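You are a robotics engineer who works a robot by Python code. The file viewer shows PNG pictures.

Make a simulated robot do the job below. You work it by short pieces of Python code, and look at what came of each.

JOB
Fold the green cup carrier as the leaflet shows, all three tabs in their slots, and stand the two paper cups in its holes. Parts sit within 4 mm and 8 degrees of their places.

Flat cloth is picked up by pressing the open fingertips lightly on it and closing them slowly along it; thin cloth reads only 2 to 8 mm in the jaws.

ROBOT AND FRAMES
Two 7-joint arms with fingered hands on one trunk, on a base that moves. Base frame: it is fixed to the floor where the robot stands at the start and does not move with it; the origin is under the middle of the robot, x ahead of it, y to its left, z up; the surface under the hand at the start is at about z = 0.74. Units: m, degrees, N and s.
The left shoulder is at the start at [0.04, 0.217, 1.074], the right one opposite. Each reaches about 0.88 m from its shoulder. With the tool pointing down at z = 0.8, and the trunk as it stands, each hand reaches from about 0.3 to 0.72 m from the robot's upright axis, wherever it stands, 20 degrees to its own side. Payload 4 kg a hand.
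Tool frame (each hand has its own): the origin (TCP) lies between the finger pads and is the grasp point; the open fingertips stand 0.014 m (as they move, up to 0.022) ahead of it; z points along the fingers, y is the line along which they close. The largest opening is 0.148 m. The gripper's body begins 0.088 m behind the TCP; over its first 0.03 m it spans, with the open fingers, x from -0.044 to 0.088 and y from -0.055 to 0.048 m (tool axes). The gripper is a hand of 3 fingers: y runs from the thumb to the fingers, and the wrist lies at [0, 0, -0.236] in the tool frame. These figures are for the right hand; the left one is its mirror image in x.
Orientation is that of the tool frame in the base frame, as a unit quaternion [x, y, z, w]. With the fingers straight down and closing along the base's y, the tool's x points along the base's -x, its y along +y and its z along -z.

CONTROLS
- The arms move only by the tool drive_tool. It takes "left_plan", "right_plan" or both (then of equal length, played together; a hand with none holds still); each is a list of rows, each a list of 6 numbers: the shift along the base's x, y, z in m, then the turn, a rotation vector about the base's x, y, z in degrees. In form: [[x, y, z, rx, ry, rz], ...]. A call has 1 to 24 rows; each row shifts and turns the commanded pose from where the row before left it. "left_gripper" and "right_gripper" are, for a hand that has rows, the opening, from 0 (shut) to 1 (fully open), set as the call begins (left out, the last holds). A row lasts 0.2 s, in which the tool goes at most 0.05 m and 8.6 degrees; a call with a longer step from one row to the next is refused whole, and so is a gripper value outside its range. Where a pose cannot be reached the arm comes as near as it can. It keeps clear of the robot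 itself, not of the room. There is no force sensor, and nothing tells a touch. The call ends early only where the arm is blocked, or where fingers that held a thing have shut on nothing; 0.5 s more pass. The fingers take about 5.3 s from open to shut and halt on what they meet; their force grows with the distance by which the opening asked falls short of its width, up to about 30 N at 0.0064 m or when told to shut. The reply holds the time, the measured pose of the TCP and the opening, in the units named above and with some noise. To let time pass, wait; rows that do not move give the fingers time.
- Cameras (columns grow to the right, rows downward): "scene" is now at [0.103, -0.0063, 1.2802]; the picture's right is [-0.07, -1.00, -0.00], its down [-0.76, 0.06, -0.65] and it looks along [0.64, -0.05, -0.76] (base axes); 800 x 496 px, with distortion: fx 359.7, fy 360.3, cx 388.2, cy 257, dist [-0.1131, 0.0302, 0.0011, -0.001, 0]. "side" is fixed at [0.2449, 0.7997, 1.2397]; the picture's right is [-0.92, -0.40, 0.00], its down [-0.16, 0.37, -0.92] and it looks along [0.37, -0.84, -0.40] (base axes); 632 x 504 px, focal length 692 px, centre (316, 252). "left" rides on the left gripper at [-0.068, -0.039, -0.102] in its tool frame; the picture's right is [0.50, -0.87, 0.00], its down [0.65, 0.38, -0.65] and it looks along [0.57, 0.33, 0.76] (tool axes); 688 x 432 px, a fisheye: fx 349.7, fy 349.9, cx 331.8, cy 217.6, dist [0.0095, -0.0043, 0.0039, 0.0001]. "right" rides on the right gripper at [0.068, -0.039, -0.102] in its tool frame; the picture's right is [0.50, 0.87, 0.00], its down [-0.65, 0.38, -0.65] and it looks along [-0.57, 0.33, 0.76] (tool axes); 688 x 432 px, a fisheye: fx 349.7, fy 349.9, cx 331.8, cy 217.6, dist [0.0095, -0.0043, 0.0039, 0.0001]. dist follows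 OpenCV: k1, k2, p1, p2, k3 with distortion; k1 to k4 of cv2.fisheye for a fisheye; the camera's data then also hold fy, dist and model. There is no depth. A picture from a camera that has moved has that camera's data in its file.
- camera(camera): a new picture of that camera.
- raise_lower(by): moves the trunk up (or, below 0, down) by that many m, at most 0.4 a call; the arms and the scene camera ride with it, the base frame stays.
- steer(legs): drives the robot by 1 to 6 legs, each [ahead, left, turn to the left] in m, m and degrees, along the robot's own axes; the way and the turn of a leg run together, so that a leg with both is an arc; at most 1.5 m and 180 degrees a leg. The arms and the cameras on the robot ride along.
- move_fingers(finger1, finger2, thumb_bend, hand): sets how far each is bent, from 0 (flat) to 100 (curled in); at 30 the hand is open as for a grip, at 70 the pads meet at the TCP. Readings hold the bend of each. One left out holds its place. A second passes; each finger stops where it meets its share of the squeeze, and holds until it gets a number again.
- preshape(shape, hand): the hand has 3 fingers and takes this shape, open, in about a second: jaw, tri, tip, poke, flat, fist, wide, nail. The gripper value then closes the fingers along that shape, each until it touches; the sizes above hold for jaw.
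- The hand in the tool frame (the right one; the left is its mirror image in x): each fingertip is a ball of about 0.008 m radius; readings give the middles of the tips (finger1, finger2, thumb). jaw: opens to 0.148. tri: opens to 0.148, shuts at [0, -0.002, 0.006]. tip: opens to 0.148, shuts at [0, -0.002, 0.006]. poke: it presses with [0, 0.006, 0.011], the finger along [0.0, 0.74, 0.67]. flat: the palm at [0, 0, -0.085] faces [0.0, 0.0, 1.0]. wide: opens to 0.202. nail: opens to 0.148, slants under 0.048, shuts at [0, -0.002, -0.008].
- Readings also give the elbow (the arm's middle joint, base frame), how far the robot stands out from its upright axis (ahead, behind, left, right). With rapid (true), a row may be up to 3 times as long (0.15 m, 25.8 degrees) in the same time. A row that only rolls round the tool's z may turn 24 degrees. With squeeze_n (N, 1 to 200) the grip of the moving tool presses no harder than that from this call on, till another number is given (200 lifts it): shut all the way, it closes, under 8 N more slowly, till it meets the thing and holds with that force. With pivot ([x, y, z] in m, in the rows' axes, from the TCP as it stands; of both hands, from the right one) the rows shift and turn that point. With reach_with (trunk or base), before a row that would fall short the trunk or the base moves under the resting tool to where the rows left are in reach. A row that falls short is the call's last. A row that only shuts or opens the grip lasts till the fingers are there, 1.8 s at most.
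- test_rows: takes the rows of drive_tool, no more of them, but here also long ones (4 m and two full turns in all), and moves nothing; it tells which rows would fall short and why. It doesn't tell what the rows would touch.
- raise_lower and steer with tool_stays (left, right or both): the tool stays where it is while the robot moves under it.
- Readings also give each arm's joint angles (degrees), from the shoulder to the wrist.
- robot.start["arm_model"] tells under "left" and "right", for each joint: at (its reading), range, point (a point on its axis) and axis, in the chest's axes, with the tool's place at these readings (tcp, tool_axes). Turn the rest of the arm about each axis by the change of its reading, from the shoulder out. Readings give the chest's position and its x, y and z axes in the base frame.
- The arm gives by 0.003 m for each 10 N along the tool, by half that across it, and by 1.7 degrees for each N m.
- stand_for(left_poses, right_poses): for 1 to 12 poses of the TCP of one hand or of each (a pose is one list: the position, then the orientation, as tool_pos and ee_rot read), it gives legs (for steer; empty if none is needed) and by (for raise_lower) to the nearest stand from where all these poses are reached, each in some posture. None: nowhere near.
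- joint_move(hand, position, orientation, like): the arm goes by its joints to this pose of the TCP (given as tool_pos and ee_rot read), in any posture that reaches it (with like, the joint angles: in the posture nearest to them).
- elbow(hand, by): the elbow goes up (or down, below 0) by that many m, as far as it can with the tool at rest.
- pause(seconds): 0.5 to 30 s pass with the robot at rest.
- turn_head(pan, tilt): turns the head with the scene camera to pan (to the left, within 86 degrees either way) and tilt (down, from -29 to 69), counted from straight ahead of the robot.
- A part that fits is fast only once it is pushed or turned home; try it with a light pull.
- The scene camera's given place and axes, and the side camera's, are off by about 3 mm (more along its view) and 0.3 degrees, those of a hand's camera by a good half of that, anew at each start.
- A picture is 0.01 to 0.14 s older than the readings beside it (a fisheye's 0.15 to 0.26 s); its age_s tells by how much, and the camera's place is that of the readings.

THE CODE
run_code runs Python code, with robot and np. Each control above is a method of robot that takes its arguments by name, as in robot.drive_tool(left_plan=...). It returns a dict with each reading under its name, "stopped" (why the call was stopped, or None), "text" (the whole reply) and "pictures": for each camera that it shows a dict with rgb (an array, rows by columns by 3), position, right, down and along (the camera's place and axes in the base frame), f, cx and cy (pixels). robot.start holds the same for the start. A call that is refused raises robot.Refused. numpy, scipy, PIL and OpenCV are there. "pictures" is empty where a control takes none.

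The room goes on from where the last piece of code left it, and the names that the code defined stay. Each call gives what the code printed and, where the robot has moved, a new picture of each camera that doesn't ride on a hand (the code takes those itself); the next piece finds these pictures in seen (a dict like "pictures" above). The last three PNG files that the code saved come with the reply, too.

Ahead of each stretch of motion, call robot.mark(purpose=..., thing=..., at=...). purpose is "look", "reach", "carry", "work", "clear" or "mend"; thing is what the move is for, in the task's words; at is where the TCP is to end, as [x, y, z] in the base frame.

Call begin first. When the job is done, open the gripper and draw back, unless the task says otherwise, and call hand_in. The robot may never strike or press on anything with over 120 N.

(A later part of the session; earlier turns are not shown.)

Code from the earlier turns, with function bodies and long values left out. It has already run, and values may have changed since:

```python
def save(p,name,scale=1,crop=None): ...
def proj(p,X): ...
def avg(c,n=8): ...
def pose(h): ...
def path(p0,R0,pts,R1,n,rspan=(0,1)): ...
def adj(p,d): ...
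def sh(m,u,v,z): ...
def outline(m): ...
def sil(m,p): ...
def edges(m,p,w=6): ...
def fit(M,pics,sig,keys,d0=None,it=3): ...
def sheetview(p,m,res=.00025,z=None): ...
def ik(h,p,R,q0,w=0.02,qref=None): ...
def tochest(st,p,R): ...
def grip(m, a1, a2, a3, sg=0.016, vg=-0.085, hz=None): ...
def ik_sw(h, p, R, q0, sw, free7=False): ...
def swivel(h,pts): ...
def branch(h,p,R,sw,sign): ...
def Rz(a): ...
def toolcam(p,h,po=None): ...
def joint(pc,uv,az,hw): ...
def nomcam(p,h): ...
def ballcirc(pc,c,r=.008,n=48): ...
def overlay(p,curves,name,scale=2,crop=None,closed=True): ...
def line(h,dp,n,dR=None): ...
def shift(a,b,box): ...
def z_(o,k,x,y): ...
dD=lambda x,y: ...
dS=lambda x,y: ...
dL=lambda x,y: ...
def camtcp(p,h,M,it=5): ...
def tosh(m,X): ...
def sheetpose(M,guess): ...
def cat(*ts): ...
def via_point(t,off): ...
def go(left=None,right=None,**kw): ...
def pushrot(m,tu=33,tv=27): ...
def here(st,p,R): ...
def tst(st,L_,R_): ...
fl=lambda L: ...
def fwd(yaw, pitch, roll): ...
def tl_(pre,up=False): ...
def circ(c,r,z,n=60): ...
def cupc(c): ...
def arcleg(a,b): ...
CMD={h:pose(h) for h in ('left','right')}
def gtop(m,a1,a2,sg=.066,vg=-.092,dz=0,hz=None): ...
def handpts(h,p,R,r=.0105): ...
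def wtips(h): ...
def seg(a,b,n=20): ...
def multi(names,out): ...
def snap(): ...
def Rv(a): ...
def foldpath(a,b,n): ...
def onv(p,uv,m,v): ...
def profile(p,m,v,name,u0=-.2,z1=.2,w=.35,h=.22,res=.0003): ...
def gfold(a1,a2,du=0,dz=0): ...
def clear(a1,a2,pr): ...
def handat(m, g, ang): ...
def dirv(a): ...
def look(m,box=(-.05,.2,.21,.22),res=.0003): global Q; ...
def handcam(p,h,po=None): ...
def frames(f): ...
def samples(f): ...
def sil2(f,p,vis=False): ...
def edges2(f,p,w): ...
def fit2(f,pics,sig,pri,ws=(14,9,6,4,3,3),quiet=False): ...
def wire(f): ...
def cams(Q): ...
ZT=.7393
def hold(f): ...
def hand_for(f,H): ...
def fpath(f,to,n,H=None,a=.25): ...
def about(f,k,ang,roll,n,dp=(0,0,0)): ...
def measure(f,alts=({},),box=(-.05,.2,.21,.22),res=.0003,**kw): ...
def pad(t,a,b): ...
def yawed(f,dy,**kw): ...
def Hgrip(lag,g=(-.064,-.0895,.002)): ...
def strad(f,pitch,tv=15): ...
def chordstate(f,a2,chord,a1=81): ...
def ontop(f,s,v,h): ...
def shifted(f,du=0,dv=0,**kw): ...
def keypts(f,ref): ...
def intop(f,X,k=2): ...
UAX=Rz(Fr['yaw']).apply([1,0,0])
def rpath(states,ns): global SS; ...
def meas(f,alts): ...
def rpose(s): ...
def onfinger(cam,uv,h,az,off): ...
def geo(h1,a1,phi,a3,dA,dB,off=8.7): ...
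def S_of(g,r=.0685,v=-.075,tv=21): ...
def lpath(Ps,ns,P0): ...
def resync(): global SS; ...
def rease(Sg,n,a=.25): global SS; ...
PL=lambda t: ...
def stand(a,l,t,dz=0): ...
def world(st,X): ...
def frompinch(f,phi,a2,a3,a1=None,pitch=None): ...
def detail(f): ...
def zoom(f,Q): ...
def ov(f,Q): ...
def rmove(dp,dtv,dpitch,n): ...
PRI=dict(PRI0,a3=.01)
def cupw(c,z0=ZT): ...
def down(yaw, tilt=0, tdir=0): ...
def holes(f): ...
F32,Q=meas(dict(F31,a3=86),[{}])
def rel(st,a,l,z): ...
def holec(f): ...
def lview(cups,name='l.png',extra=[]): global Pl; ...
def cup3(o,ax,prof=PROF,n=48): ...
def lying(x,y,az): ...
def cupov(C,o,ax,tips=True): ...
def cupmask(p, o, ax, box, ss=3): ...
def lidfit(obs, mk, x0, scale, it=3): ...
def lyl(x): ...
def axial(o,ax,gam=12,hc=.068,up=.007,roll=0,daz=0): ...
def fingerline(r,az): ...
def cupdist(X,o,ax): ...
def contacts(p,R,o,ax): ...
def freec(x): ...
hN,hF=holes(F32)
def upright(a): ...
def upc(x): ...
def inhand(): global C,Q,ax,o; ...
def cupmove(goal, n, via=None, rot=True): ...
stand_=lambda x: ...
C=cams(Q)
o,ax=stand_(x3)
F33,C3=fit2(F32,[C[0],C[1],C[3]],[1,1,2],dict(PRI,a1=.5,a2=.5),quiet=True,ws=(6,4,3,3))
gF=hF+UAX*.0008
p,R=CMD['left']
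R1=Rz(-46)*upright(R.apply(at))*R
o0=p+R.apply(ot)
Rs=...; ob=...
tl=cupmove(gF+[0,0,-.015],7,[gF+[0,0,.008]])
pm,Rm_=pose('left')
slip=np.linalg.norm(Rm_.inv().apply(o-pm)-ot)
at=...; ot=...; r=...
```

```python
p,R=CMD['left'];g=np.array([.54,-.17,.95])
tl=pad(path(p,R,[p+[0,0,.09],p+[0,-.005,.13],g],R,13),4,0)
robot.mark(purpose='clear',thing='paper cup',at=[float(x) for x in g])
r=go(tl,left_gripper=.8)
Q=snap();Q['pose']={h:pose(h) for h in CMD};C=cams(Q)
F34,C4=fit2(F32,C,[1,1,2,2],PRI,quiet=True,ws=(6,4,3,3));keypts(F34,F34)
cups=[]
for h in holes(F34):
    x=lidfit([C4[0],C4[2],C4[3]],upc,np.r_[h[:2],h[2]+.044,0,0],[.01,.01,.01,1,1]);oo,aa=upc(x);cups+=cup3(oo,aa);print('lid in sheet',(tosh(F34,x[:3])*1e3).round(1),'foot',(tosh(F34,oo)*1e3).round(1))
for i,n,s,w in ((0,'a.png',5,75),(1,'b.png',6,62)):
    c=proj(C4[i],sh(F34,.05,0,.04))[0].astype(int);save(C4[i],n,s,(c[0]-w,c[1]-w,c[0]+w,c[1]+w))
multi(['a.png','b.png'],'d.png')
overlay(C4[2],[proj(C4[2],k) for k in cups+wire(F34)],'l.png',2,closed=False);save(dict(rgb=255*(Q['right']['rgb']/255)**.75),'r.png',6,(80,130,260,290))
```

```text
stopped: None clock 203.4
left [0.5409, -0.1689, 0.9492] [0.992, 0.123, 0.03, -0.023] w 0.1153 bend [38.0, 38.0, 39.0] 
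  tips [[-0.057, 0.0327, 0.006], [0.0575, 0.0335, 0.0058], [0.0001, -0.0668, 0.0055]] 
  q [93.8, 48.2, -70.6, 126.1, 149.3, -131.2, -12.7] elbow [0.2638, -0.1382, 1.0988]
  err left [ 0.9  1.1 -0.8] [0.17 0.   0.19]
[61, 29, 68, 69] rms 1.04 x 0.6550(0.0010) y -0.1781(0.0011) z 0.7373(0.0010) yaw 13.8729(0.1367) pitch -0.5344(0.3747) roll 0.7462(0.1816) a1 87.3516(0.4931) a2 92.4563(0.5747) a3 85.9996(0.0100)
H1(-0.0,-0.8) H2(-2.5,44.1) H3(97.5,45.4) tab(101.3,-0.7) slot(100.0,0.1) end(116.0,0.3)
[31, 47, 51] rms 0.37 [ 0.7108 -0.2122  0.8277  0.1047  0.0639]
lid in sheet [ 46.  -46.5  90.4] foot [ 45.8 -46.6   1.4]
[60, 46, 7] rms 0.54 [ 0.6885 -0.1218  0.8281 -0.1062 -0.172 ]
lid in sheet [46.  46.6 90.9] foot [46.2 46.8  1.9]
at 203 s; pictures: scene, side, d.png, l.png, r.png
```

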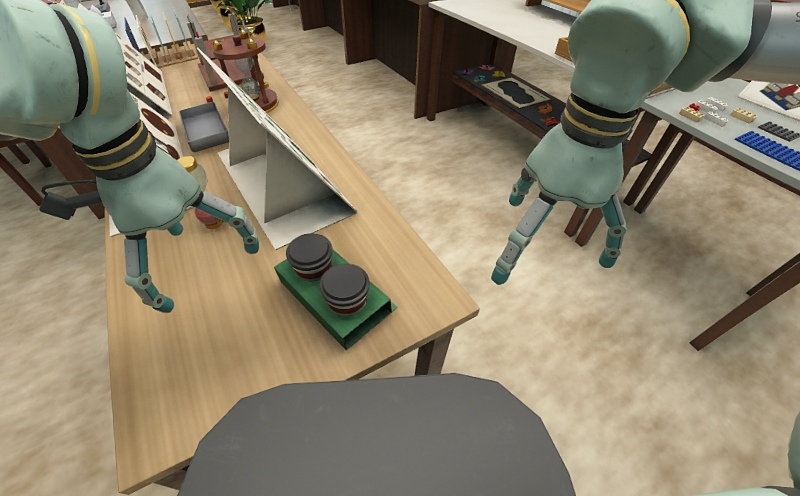

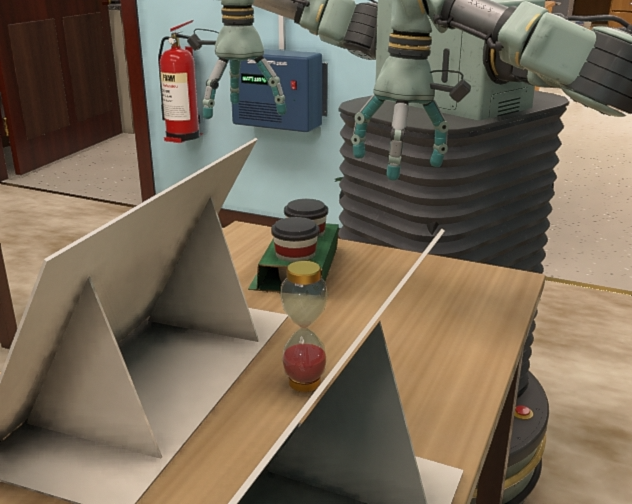

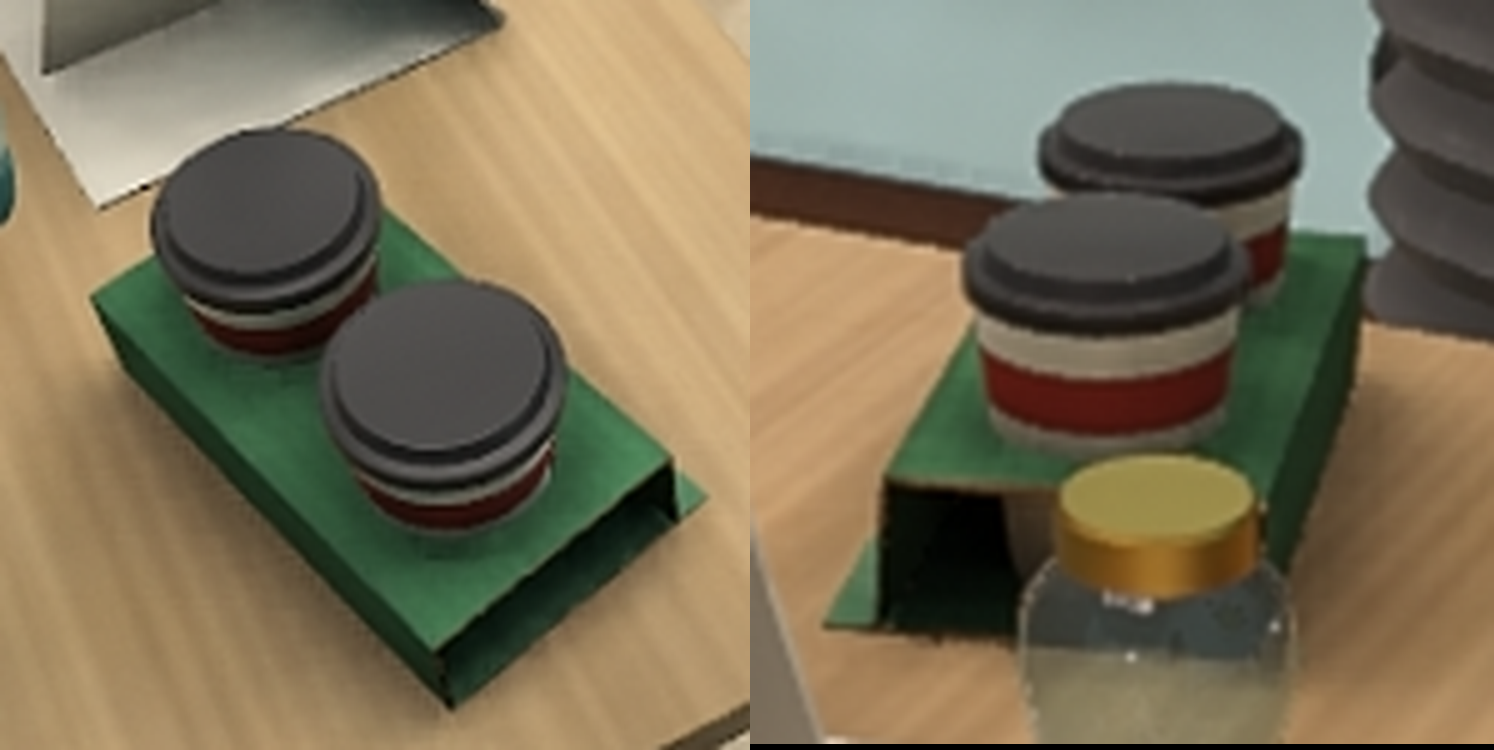

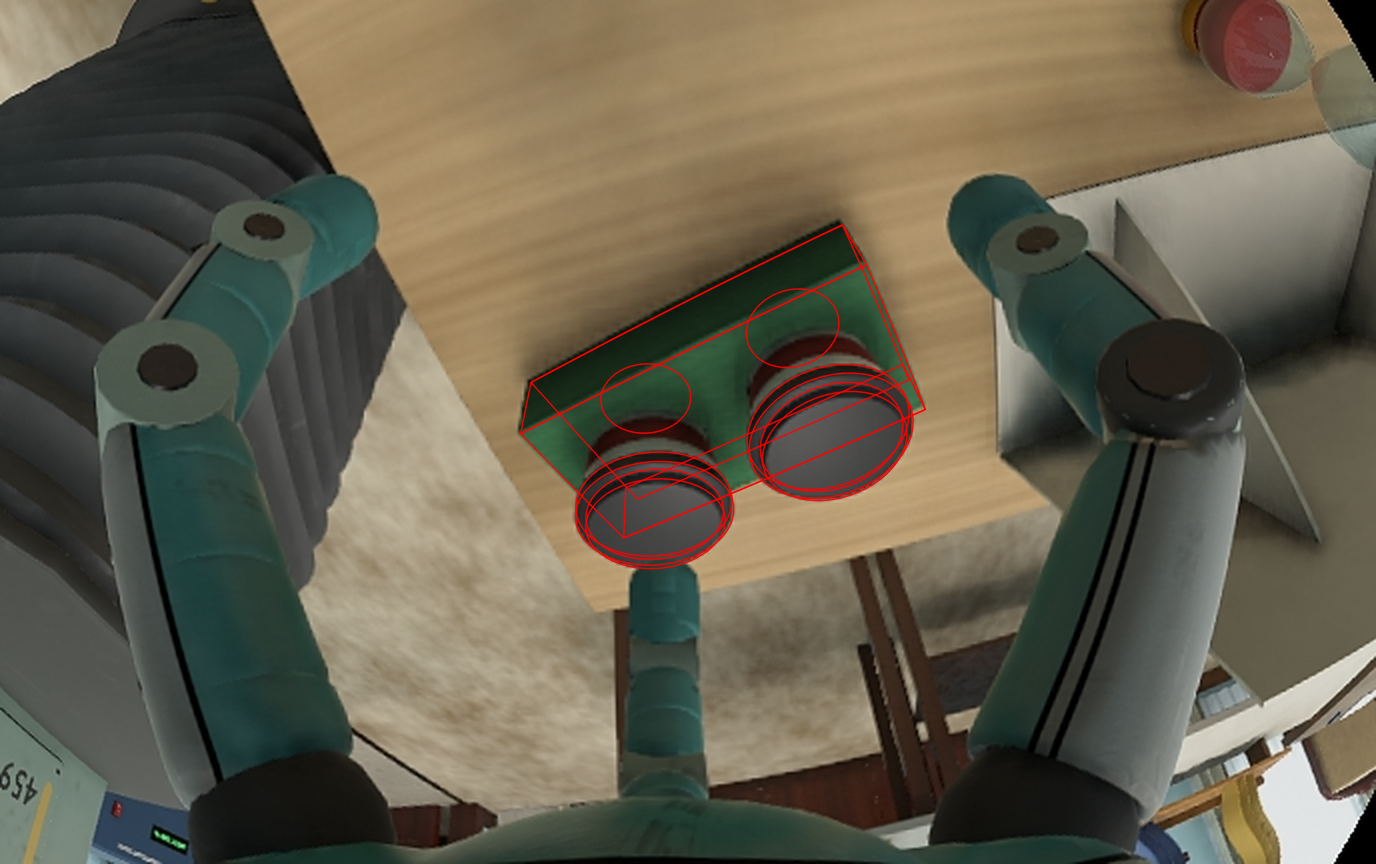

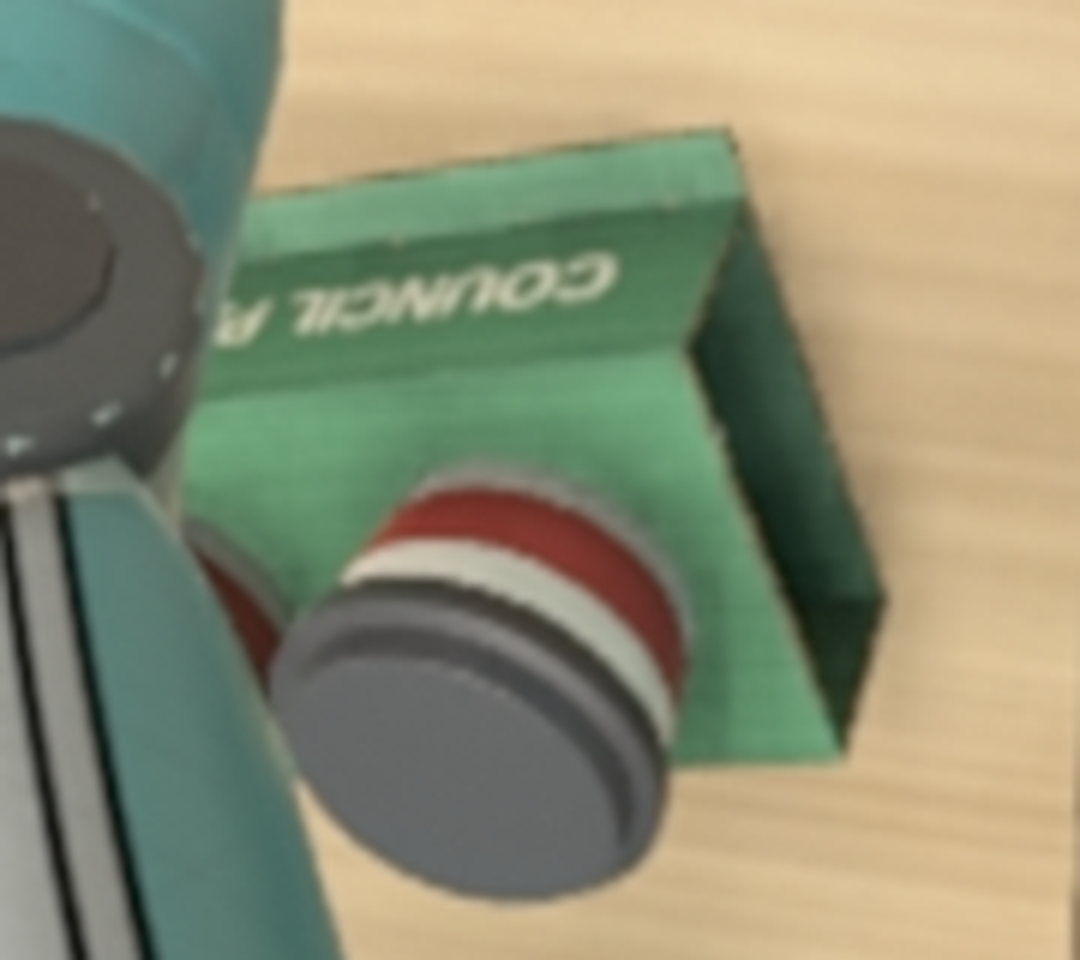

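```python
Q={c:avg(c,12) for c in ('scene','side','left','right')};Q['pose']={h:pose(h) for h in CMD};C=cams(Q)
Ff=dict(F32,z=ZT,pitch=0,roll=0,a1=87.2,a2=92.8,a3=86)
Ff,C5=fit2(Ff,C,[2,2,3,3],dict(x=.01,y=.01,yaw=3),quiet=False,ws=(6,4,3,3))
for k,nm in enumerate(('scene','side','left','right')):
    for h in holes(Ff):
        try:
            x=lidfit([C5[k]],lambda x:(np.r_[x,ZT+.0024],np.array([0,0,1.])),h[:2],[.01,.01],it=2);print('   ',nm,(tosh(Ff,np.r_[x,0])[:2]*1e3).round(1))
        except Exception as e: print(nm,e)
cs=sum([cup3(np.r_[h[:2],ZT+.0024],[0,0,1.],[(.0385,.083),(.0385,.089)]) for h in holes(Ff)],[])
for i,n,s,w in ((0,'sc.png',9,66),(1,'si.png',11,52),(2,'l.png',5,108)):
    c=proj(C5[i],sh(Ff,.05,0,.04))[0].astype(int);overlay(dict(C5[i],rgb=255*(C5[i]['rgb']/255)**.7),[proj(C5[i],k) for k in cs+holec(Ff)+wire(Ff)[1:3]],n,s,(c[0]-w,c[1]-w,c[0]+w,c[1]+w),closed=False)
```

```text
[62, 29, 68, 69] rms 1.07 x 0.6546(0.0017) y -0.1806(0.0016) yaw 13.7784(0.1609)
[[ 0.56 -0.63 -1.98 -0.14 -0.01 -0.03]
 [ 0.18 -0.48  0.36  0.03 -0.02  0.17]
 [ 1.45 -0.18 -1.65 -0.06 -0.29  0.  ]
 [-1.73  1.58 -2.9  -0.33  0.65  0.43]]
[31] rms 0.19 [ 0.711  -0.2144]
    scene [ 46.7 -46.3]
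[60] rms 0.26 [ 0.6885 -0.1242]
    scene [46.3 46.7]
[15] rms 0.39 [ 0.7111 -0.2158]
    side [ 46.5 -47.6]
[35] rms 0.37 [ 0.6896 -0.1231]
    side [47.6 47.5]
[47] rms 0.33 [ 0.709  -0.2141]
    left [ 44.8 -45.5]
[46] rms 0.30 [ 0.6871 -0.124 ]
    left [45.  47.2]
[50] rms 0.26 [ 0.7121 -0.214 ]
    right [ 47.9 -46.2]
[11] rms 1.40 [ 0.6876 -0.1395]
    right [41.8 32. ]
at 203 s; pictures: sc.png, si.png, l.png
```

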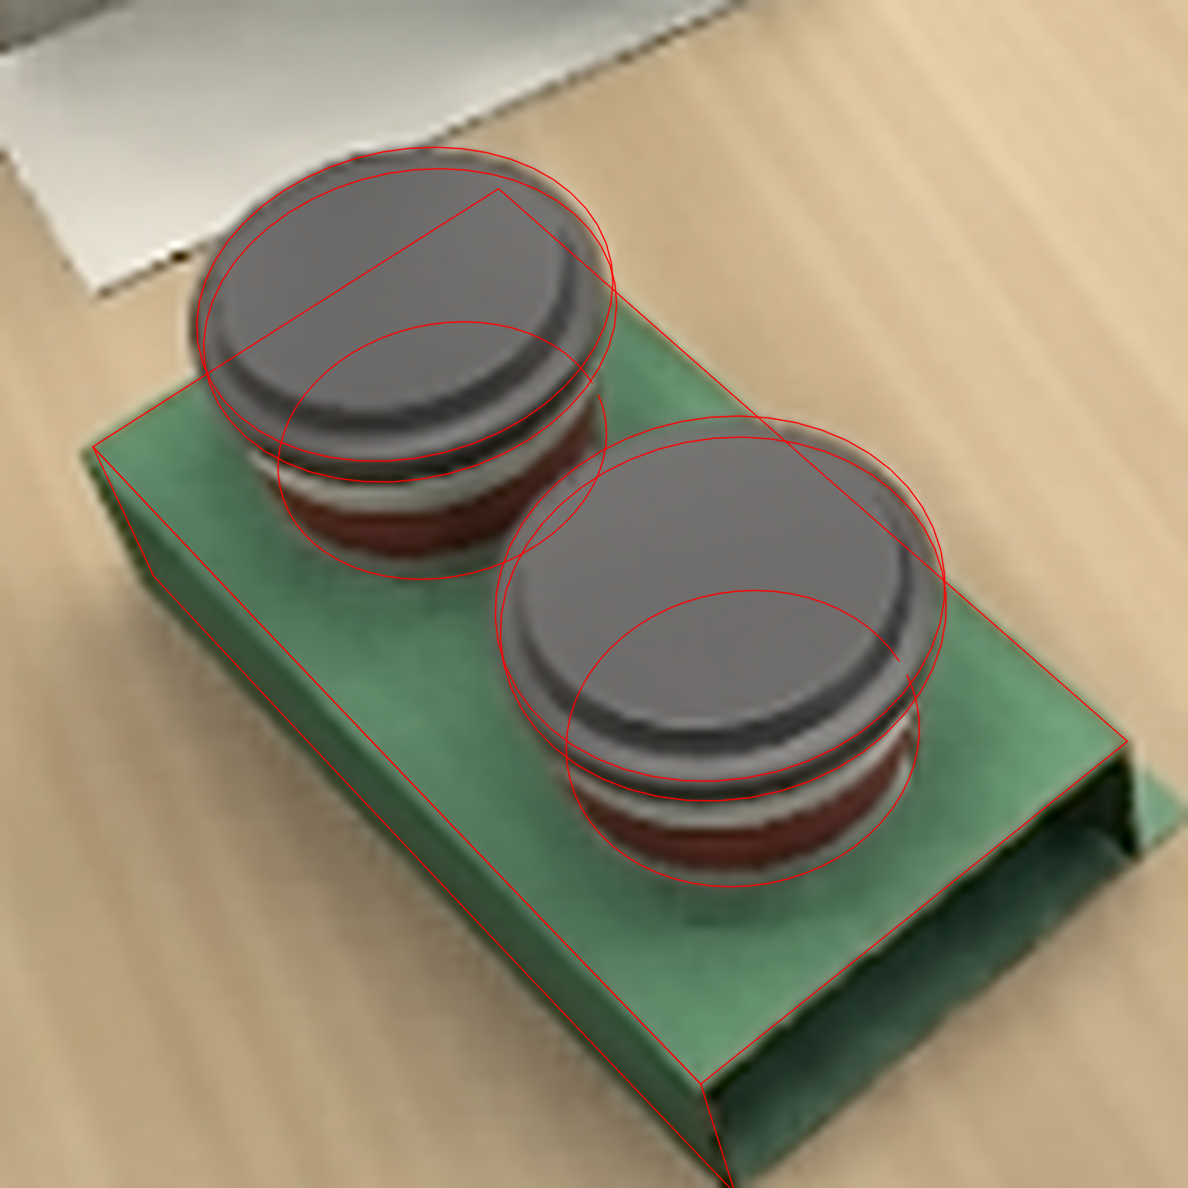

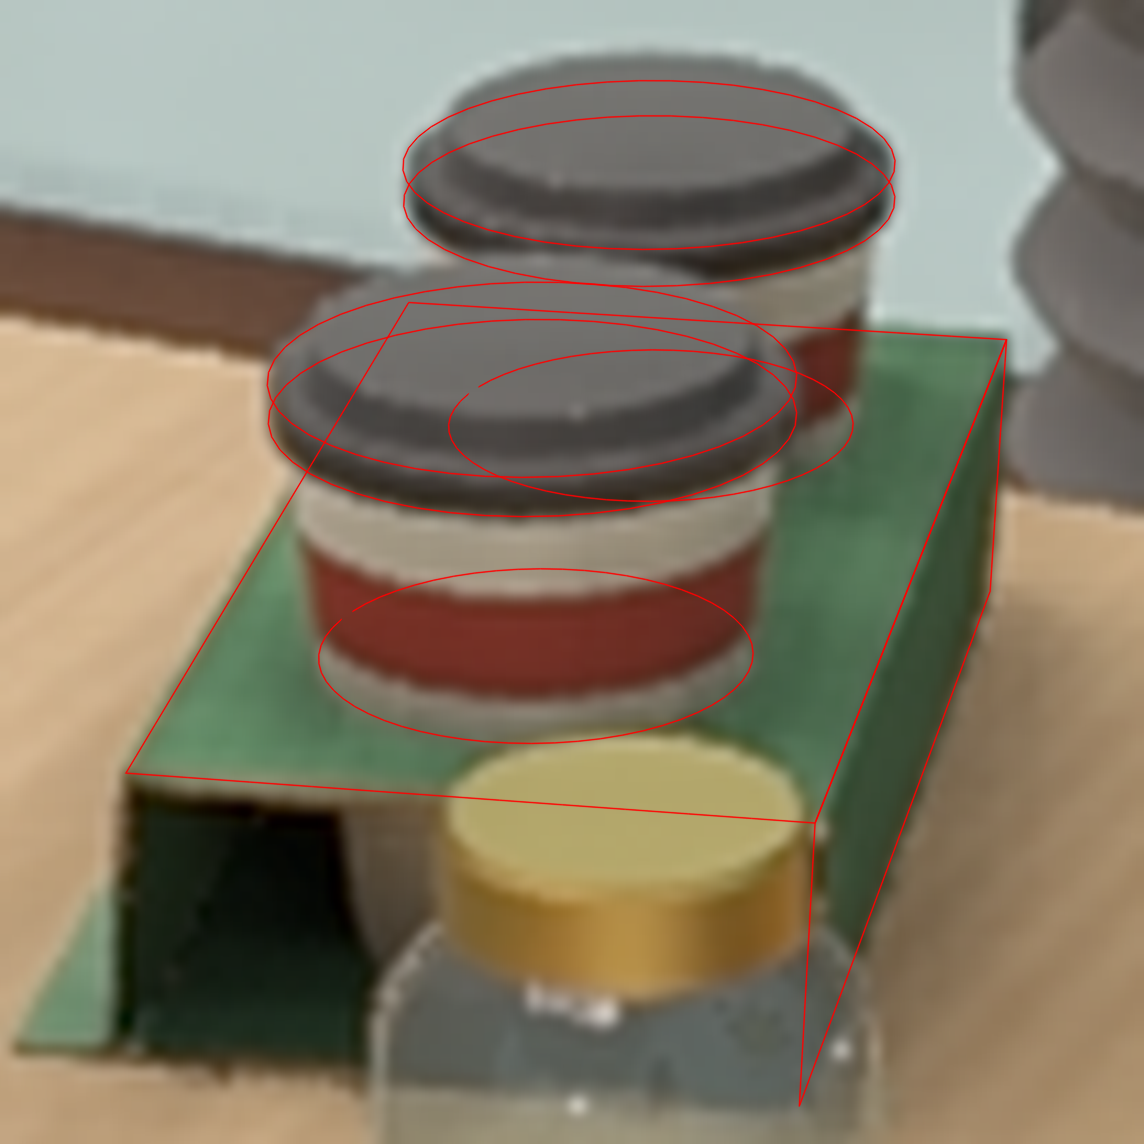

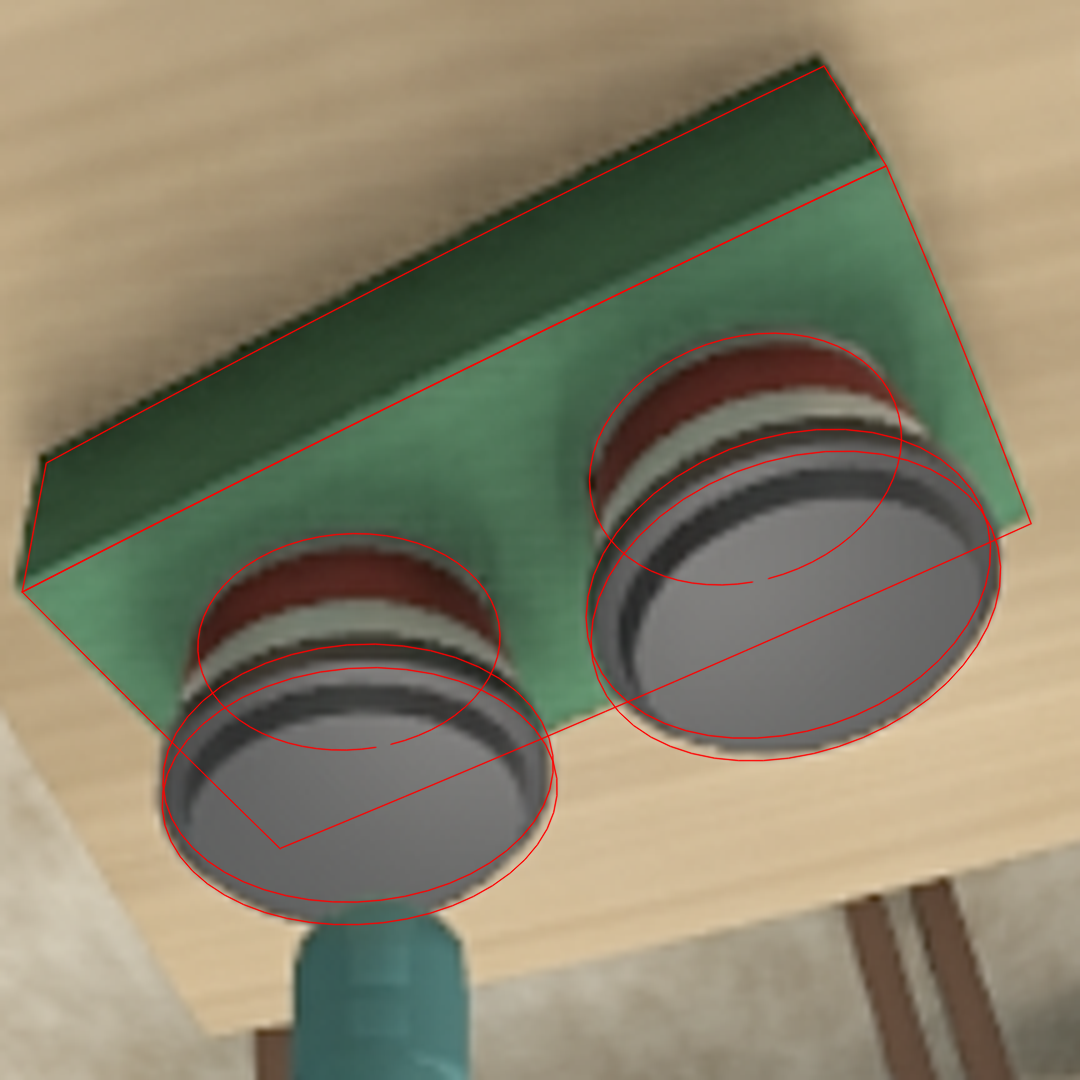

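```python
from PIL import Image
for c in ["scene","side","left"]:
    r = robot.camera(camera=c)
    p = r["pictures"][c]
    im = Image.fromarray(np.asarray(p["rgb"]).astype("uint8"))
    im = im.resize((im.width*2, im.height*2), Image.LANCZOS)
    im.save(f"final_{c}.png")
print(r["text"][:800])
```

```text
taken
at 203 s; pictures: final_scene.png, final_side.png, final_left.png
```

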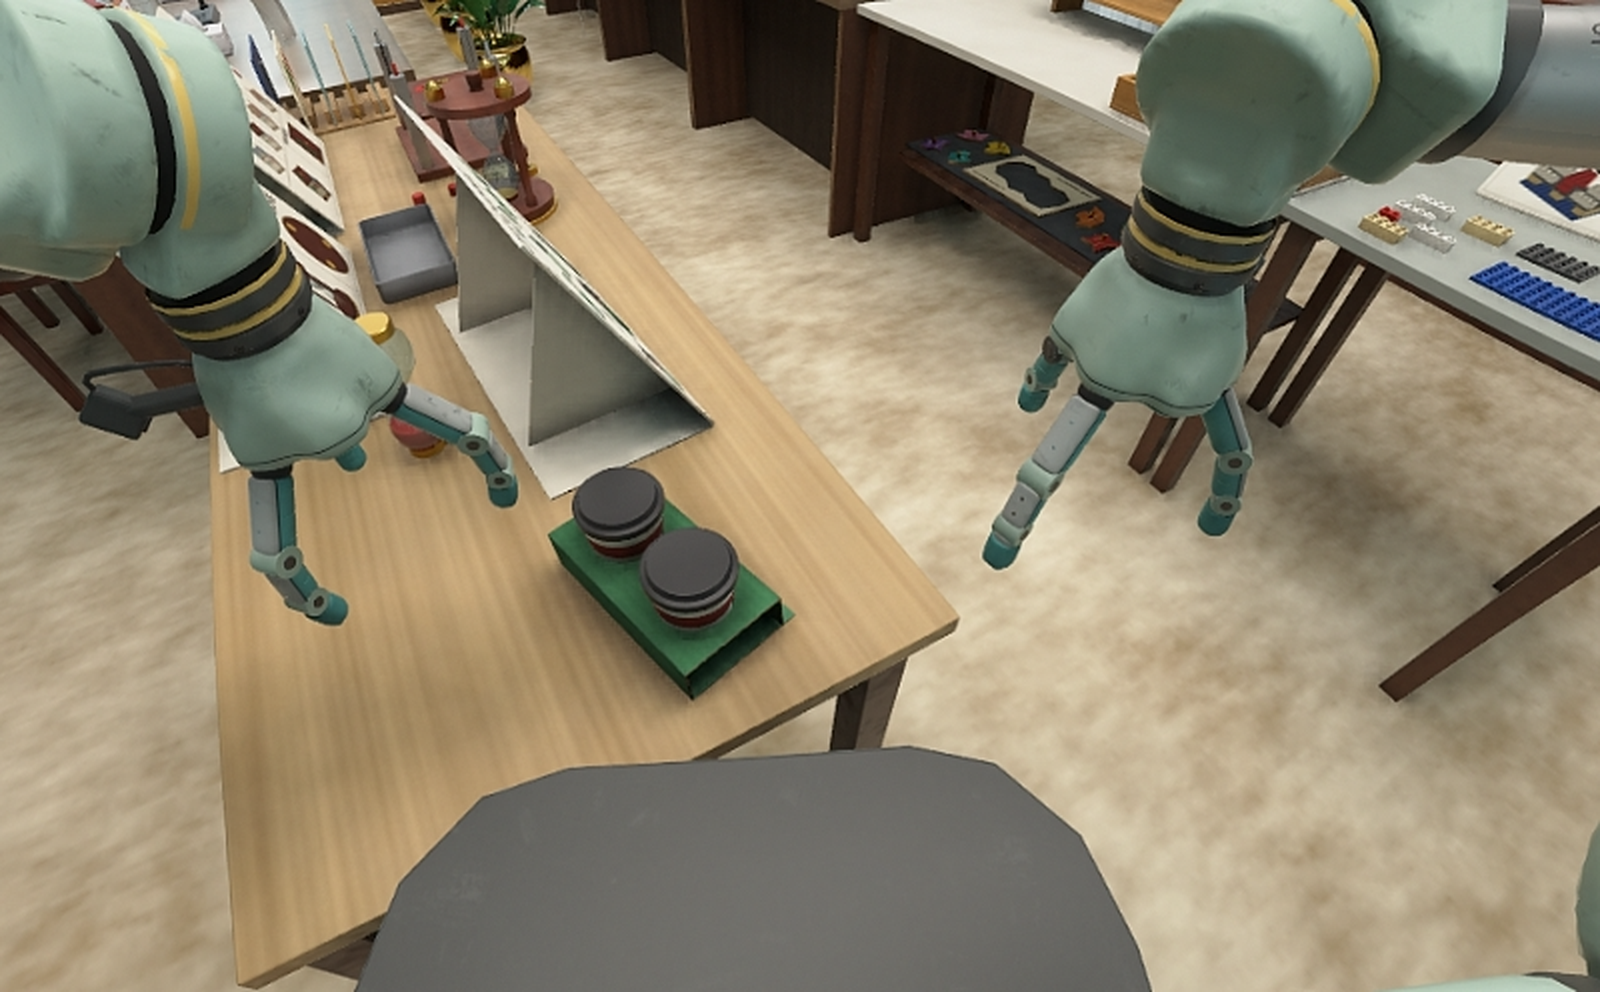

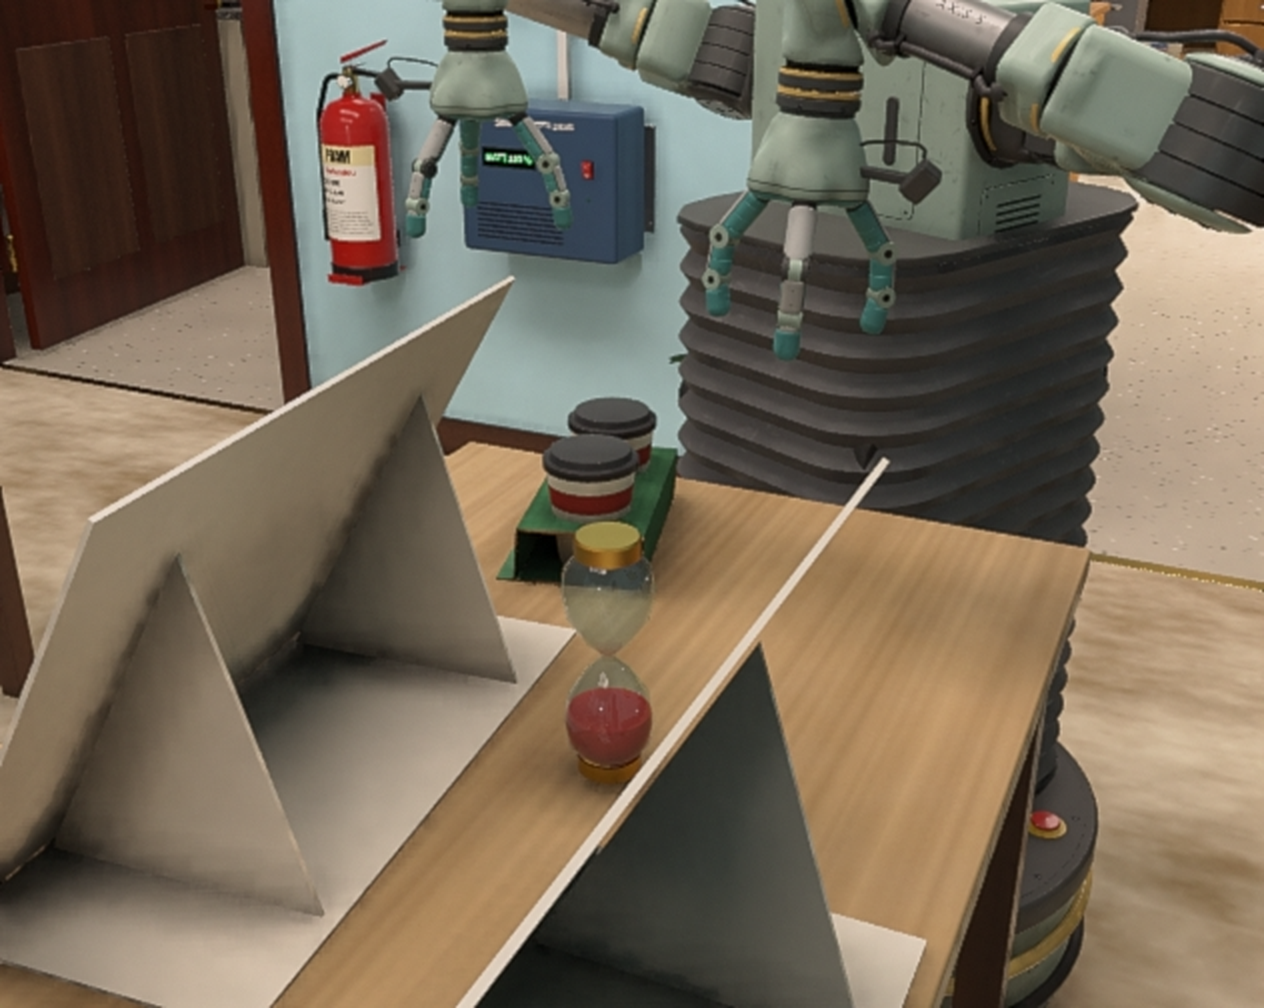

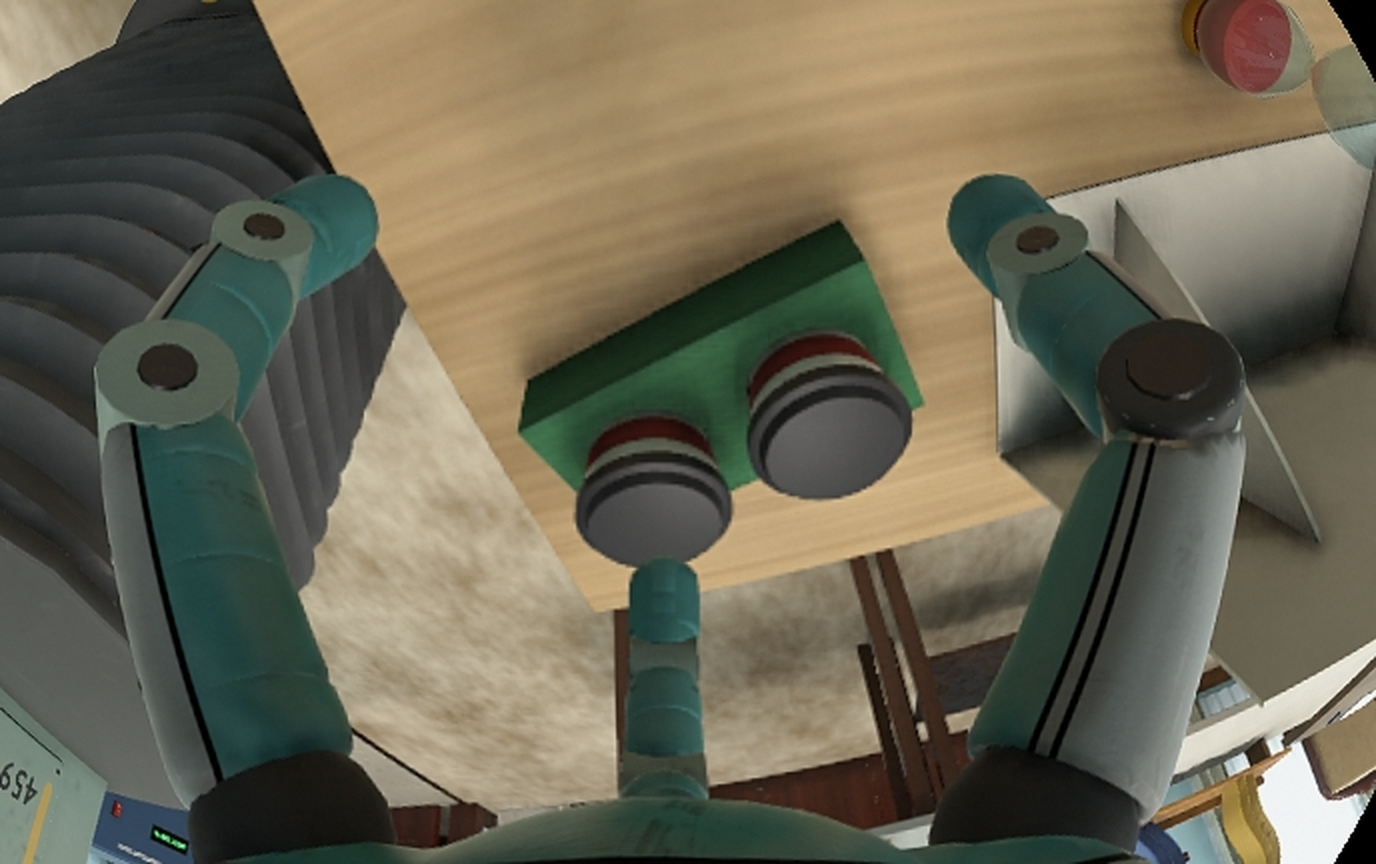

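Request:
hand_in()

```text
Handed in.
```

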